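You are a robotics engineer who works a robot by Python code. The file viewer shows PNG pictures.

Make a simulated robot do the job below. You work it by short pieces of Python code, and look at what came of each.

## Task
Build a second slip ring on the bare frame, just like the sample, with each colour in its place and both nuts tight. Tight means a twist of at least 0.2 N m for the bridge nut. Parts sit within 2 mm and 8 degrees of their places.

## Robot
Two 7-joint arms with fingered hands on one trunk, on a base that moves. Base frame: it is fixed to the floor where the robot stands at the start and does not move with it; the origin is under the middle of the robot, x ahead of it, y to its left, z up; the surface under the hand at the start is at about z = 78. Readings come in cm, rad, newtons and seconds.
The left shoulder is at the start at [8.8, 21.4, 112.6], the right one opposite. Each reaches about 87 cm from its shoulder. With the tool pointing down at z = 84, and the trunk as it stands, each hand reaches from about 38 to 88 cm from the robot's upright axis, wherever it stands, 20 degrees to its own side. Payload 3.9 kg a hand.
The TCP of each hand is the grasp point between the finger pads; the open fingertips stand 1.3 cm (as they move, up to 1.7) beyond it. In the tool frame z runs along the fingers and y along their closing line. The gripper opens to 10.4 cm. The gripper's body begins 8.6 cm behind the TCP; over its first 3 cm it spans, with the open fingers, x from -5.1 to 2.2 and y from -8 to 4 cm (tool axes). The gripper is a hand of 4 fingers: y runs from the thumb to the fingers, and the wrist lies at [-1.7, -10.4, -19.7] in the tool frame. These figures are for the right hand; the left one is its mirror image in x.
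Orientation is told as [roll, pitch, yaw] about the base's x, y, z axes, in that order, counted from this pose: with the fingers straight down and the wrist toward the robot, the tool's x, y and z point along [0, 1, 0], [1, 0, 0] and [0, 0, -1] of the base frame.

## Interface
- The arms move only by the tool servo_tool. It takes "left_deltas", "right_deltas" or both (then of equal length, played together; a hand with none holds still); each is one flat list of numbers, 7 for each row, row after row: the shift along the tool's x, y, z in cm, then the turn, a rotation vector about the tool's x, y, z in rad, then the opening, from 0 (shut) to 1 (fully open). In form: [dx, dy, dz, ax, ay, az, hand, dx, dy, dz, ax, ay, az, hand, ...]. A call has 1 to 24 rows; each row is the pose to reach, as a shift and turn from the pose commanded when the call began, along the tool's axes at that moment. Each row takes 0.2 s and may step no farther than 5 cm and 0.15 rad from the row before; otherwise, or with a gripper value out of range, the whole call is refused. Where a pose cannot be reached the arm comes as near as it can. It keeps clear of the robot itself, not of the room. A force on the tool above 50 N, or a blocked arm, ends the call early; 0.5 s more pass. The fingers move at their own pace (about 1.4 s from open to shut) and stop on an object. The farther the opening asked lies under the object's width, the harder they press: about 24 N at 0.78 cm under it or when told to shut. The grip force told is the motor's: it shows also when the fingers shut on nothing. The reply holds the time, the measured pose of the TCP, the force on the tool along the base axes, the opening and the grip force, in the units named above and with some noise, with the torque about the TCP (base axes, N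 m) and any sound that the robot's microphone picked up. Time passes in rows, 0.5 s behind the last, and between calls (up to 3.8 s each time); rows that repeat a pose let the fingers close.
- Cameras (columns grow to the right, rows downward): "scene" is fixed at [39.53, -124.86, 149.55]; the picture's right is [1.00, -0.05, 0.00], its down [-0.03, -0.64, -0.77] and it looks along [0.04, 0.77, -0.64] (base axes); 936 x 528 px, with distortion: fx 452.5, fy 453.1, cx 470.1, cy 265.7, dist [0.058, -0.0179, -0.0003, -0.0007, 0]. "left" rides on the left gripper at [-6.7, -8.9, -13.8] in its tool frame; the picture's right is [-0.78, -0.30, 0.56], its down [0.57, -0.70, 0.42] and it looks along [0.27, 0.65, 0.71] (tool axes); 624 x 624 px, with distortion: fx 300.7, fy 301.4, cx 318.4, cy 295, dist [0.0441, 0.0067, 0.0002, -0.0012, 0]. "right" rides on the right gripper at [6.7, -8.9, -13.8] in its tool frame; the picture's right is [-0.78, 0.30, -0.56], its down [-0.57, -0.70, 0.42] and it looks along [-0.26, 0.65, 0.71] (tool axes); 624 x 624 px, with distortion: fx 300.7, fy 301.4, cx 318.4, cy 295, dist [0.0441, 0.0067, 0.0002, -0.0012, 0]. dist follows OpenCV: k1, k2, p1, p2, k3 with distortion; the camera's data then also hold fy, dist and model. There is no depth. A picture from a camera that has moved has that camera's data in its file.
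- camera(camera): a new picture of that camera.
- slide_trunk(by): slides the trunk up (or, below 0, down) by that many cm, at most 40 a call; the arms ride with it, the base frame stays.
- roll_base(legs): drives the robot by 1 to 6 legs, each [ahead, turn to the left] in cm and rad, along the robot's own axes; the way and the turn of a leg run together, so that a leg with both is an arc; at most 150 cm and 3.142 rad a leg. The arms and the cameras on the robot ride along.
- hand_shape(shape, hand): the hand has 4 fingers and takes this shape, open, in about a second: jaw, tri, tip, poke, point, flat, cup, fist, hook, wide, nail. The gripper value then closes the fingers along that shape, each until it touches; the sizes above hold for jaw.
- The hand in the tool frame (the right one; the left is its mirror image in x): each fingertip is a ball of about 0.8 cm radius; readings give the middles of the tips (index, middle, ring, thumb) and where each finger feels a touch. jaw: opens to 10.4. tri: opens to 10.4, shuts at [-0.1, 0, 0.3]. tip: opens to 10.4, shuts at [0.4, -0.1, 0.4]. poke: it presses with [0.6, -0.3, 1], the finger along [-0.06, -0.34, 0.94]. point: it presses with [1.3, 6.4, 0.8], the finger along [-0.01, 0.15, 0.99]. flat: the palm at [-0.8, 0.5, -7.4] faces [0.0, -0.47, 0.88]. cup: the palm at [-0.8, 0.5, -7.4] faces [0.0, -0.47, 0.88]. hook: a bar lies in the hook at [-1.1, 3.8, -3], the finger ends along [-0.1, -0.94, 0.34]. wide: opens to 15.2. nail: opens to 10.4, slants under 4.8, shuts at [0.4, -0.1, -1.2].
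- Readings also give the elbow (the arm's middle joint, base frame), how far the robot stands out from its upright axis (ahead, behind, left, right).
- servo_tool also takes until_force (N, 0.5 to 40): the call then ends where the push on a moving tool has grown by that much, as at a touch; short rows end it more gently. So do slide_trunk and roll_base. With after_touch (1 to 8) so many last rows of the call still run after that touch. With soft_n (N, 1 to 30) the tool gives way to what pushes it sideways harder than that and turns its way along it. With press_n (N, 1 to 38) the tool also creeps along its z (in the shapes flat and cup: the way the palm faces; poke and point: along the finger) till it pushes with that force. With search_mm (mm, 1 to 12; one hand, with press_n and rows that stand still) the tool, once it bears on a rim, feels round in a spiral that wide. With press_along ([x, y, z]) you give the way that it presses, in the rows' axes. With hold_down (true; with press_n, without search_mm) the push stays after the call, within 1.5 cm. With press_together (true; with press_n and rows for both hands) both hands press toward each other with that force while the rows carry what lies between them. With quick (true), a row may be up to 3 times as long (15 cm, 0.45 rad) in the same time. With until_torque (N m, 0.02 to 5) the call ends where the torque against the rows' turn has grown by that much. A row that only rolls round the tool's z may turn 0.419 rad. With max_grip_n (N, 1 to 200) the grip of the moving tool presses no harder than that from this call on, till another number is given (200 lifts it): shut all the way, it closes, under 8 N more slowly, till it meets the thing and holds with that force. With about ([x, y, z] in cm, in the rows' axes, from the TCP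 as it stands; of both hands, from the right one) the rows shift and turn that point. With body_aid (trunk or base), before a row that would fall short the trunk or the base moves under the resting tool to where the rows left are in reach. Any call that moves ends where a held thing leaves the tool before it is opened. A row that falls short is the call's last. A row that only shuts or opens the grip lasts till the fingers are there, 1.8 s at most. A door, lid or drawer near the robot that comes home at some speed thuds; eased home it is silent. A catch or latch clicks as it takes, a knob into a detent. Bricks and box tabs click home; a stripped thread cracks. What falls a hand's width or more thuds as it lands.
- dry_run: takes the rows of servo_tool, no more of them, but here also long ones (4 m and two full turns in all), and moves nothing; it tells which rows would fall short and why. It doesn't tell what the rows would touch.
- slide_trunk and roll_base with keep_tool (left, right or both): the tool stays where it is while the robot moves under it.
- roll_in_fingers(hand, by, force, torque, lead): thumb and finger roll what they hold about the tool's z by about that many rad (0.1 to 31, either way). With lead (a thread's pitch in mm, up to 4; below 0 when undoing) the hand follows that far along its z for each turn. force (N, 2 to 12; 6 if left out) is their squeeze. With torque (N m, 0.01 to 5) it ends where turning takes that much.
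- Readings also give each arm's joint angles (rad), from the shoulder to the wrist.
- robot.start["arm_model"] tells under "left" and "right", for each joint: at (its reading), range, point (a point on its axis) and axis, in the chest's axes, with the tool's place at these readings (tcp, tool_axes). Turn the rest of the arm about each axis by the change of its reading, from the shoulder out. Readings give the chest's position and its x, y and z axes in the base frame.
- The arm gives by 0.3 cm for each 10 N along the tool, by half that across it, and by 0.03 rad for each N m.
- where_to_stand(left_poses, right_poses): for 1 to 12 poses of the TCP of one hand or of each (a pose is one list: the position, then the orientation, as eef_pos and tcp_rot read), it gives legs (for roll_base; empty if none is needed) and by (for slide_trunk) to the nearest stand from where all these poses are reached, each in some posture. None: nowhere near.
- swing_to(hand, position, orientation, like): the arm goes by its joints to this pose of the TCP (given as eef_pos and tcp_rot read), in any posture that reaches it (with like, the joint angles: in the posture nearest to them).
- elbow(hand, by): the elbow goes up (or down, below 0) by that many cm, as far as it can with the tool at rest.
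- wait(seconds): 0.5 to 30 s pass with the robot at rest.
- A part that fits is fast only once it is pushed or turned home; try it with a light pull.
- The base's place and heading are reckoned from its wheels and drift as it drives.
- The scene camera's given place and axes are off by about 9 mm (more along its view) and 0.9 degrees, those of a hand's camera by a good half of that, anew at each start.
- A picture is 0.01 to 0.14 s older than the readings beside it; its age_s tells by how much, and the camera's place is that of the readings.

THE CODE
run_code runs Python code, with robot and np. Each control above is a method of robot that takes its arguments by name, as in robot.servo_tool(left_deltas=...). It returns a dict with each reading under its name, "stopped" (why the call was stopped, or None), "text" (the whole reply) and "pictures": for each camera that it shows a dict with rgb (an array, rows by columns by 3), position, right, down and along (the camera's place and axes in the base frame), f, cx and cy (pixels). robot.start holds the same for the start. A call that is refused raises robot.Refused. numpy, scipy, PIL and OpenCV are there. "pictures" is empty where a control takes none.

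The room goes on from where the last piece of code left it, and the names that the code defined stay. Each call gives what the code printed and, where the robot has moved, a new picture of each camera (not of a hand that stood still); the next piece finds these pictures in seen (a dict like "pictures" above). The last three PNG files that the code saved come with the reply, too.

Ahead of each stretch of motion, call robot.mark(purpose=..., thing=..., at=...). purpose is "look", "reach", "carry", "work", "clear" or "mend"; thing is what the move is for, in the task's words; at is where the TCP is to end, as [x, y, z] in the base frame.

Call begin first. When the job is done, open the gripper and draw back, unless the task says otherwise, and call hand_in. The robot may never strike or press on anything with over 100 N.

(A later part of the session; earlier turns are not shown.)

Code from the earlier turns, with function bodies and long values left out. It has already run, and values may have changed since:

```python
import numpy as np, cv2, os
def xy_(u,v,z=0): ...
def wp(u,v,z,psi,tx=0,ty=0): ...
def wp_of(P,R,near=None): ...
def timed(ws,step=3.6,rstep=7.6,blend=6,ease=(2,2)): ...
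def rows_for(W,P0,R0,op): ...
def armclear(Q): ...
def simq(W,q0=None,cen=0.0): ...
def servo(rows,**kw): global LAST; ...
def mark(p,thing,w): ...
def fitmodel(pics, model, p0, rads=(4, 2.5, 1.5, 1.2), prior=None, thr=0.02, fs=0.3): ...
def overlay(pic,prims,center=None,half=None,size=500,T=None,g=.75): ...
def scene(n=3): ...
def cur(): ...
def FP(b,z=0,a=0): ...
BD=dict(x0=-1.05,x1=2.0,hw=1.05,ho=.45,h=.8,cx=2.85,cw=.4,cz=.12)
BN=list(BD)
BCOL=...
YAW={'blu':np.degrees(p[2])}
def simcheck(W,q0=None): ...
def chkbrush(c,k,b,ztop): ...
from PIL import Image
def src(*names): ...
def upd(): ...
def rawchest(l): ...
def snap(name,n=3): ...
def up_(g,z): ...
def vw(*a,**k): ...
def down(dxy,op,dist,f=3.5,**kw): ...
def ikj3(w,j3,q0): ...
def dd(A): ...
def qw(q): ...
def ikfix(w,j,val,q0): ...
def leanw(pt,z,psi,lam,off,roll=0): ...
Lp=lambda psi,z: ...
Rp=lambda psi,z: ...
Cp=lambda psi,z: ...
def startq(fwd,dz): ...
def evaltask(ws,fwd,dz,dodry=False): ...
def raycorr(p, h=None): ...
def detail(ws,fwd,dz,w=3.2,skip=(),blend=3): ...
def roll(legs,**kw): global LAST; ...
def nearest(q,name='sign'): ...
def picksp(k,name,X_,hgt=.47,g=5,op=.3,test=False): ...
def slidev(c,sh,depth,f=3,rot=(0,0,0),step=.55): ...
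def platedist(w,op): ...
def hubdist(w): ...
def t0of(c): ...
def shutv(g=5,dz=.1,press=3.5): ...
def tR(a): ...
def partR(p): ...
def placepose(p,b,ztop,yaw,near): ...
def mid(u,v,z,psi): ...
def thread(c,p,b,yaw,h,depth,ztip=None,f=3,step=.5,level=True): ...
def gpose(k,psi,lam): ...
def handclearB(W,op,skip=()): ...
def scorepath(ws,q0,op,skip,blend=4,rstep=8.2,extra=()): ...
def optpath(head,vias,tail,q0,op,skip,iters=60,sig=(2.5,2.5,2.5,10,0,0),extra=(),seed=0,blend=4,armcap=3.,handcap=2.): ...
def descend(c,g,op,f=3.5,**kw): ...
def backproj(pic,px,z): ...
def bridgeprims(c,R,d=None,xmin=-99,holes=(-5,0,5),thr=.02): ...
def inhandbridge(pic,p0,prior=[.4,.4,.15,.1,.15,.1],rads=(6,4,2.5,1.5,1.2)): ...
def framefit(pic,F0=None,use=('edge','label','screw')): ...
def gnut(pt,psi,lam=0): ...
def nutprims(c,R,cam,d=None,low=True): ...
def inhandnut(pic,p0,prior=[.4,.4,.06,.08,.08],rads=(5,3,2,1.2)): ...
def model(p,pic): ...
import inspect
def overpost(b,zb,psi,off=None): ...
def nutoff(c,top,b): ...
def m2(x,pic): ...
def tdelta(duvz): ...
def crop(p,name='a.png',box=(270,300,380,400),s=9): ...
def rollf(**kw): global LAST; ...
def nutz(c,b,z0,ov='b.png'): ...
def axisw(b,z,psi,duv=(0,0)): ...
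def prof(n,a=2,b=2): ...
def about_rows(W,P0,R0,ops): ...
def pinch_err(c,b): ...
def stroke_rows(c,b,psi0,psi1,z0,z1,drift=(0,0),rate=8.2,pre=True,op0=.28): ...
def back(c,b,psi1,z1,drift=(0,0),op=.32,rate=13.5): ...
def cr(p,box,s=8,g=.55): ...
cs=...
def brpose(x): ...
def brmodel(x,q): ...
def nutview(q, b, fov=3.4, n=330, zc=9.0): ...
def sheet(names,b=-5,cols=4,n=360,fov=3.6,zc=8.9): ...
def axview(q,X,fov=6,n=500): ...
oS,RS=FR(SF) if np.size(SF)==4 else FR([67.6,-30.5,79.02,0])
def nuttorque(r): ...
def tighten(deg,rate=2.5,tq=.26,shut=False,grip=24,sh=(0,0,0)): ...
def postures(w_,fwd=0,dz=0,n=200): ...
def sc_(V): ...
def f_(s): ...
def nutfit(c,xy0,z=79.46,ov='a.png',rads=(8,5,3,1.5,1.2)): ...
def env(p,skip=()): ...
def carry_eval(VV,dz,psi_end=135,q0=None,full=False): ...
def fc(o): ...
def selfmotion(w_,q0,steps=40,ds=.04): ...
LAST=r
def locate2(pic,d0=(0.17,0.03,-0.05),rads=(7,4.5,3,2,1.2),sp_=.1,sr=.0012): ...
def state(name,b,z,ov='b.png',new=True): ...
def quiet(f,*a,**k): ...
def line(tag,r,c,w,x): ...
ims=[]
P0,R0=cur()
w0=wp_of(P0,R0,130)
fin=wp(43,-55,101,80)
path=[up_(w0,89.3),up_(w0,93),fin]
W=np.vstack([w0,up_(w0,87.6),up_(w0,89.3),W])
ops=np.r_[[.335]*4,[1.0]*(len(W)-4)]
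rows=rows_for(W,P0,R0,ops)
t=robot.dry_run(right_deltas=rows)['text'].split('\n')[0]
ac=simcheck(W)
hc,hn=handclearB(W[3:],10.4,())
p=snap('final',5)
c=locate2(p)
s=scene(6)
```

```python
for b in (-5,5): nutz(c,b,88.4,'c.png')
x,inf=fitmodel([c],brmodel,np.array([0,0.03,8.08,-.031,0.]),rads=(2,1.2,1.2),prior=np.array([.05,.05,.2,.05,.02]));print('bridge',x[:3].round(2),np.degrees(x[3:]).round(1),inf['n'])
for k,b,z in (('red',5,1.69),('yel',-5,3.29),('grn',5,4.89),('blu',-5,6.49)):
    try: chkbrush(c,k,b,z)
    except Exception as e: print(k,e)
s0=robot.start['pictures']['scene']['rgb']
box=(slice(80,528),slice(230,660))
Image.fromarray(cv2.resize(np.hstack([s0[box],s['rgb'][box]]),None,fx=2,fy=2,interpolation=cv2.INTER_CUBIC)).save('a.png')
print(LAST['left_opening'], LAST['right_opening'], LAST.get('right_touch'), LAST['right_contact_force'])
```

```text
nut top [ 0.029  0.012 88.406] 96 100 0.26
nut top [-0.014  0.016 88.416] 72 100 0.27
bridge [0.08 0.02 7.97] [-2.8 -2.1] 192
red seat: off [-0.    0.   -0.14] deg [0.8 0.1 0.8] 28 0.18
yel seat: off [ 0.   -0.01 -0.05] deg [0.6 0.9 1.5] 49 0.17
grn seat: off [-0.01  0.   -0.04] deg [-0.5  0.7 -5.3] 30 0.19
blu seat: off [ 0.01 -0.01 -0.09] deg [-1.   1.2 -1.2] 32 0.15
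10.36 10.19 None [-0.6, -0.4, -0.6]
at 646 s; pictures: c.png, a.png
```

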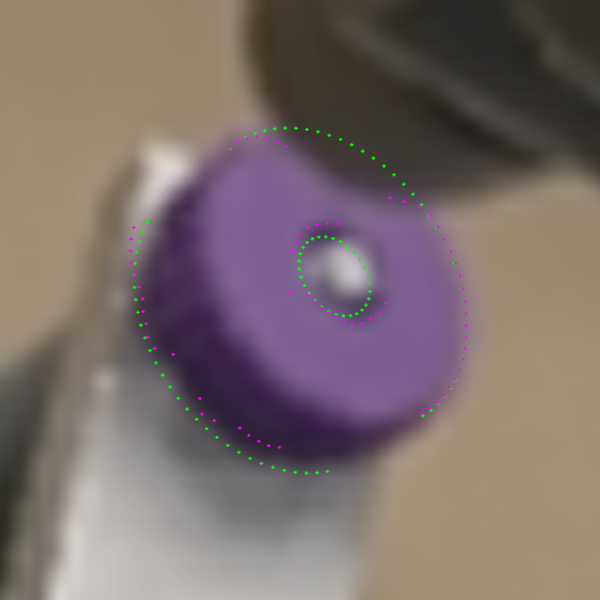

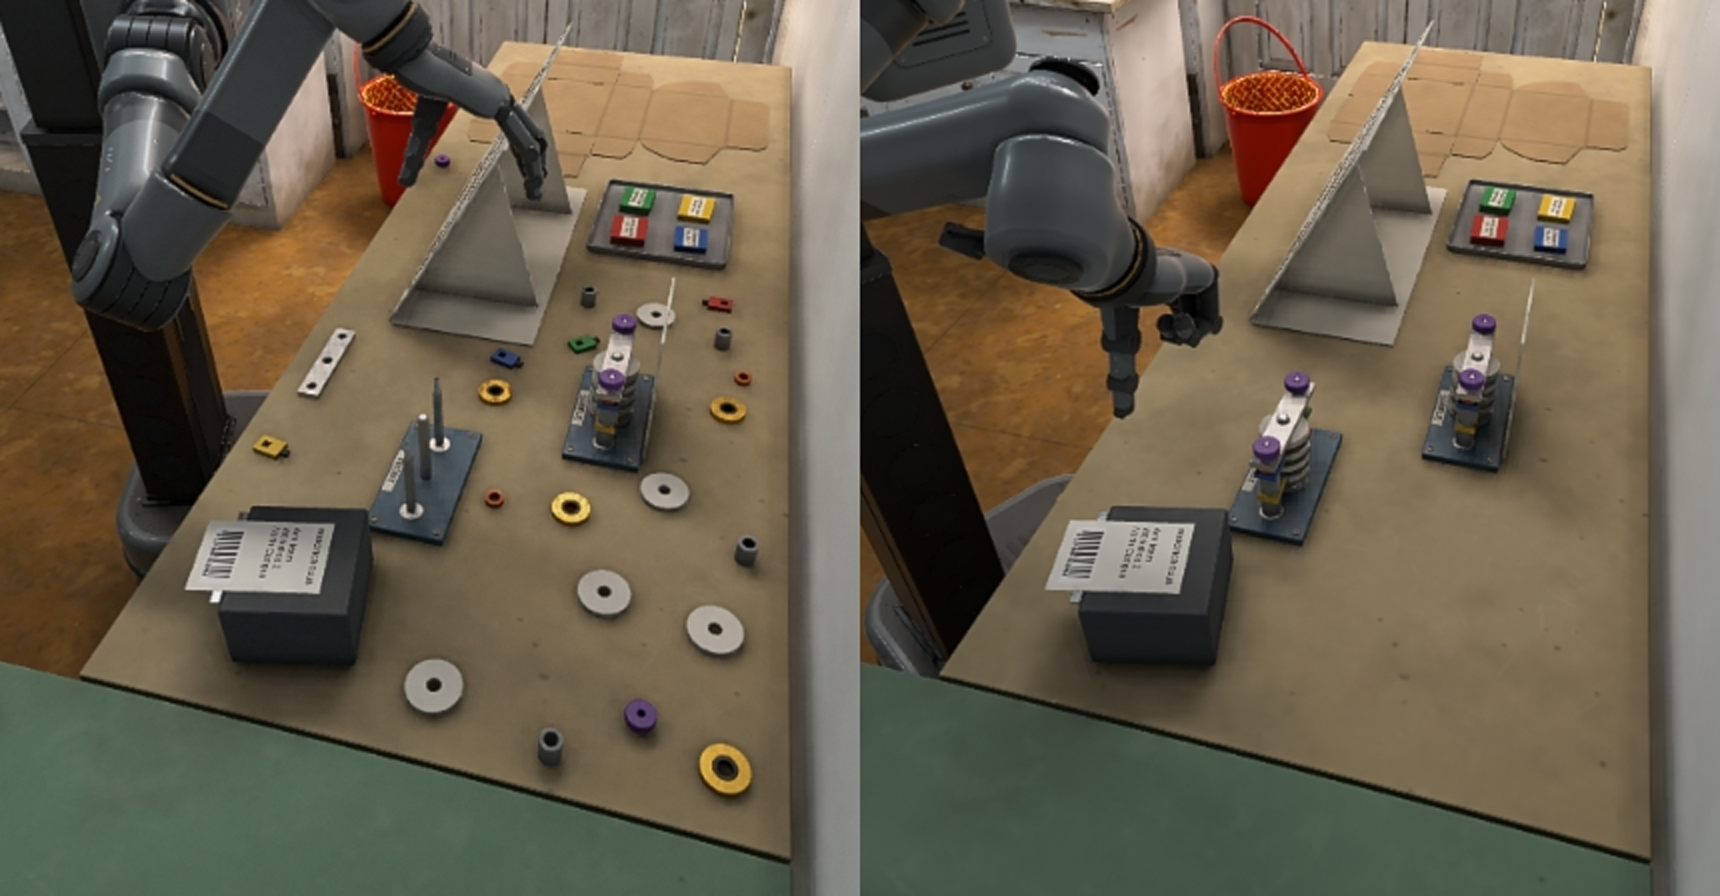

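```python
for names in (('final','nut2_t2'),('final','nut2_s12')):
    pcs=[cs[n] for n in names]
    x,inf=fitmodel(pcs,brmodel,np.array([0,0.03,8.08,-.031,0.]),rads=(2,1.2,1.2),prior=np.array([.05,.05,.2,.05,.02]));print(names,x[:3].round(2),np.degrees(x[3:]).round(1),inf['n'],round(inf['rms'],2))
Image.fromarray(overlay(c,brmodel(np.array([0.02,0.03,8.08,-.033,0.]),c),size=900)).save('a.png')
```

```text
('final', 'nut2_t2') [0.05 0.03 8.01] [-2.  -0.8] 293 0.18
('final', 'nut2_s12') [0.02 0.06 8.08] [-1.6 -0. ] 318 0.16
at 646 s; pictures: a.png
```

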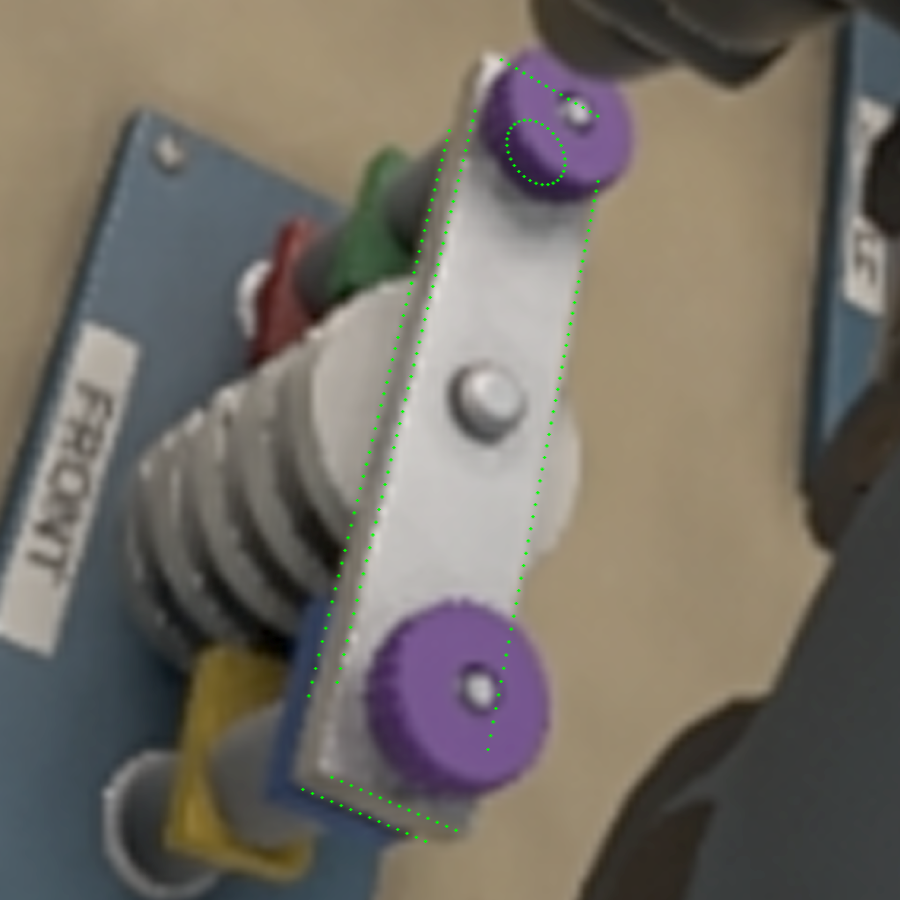

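Request:
hand_in()

```text
Handed in.
```

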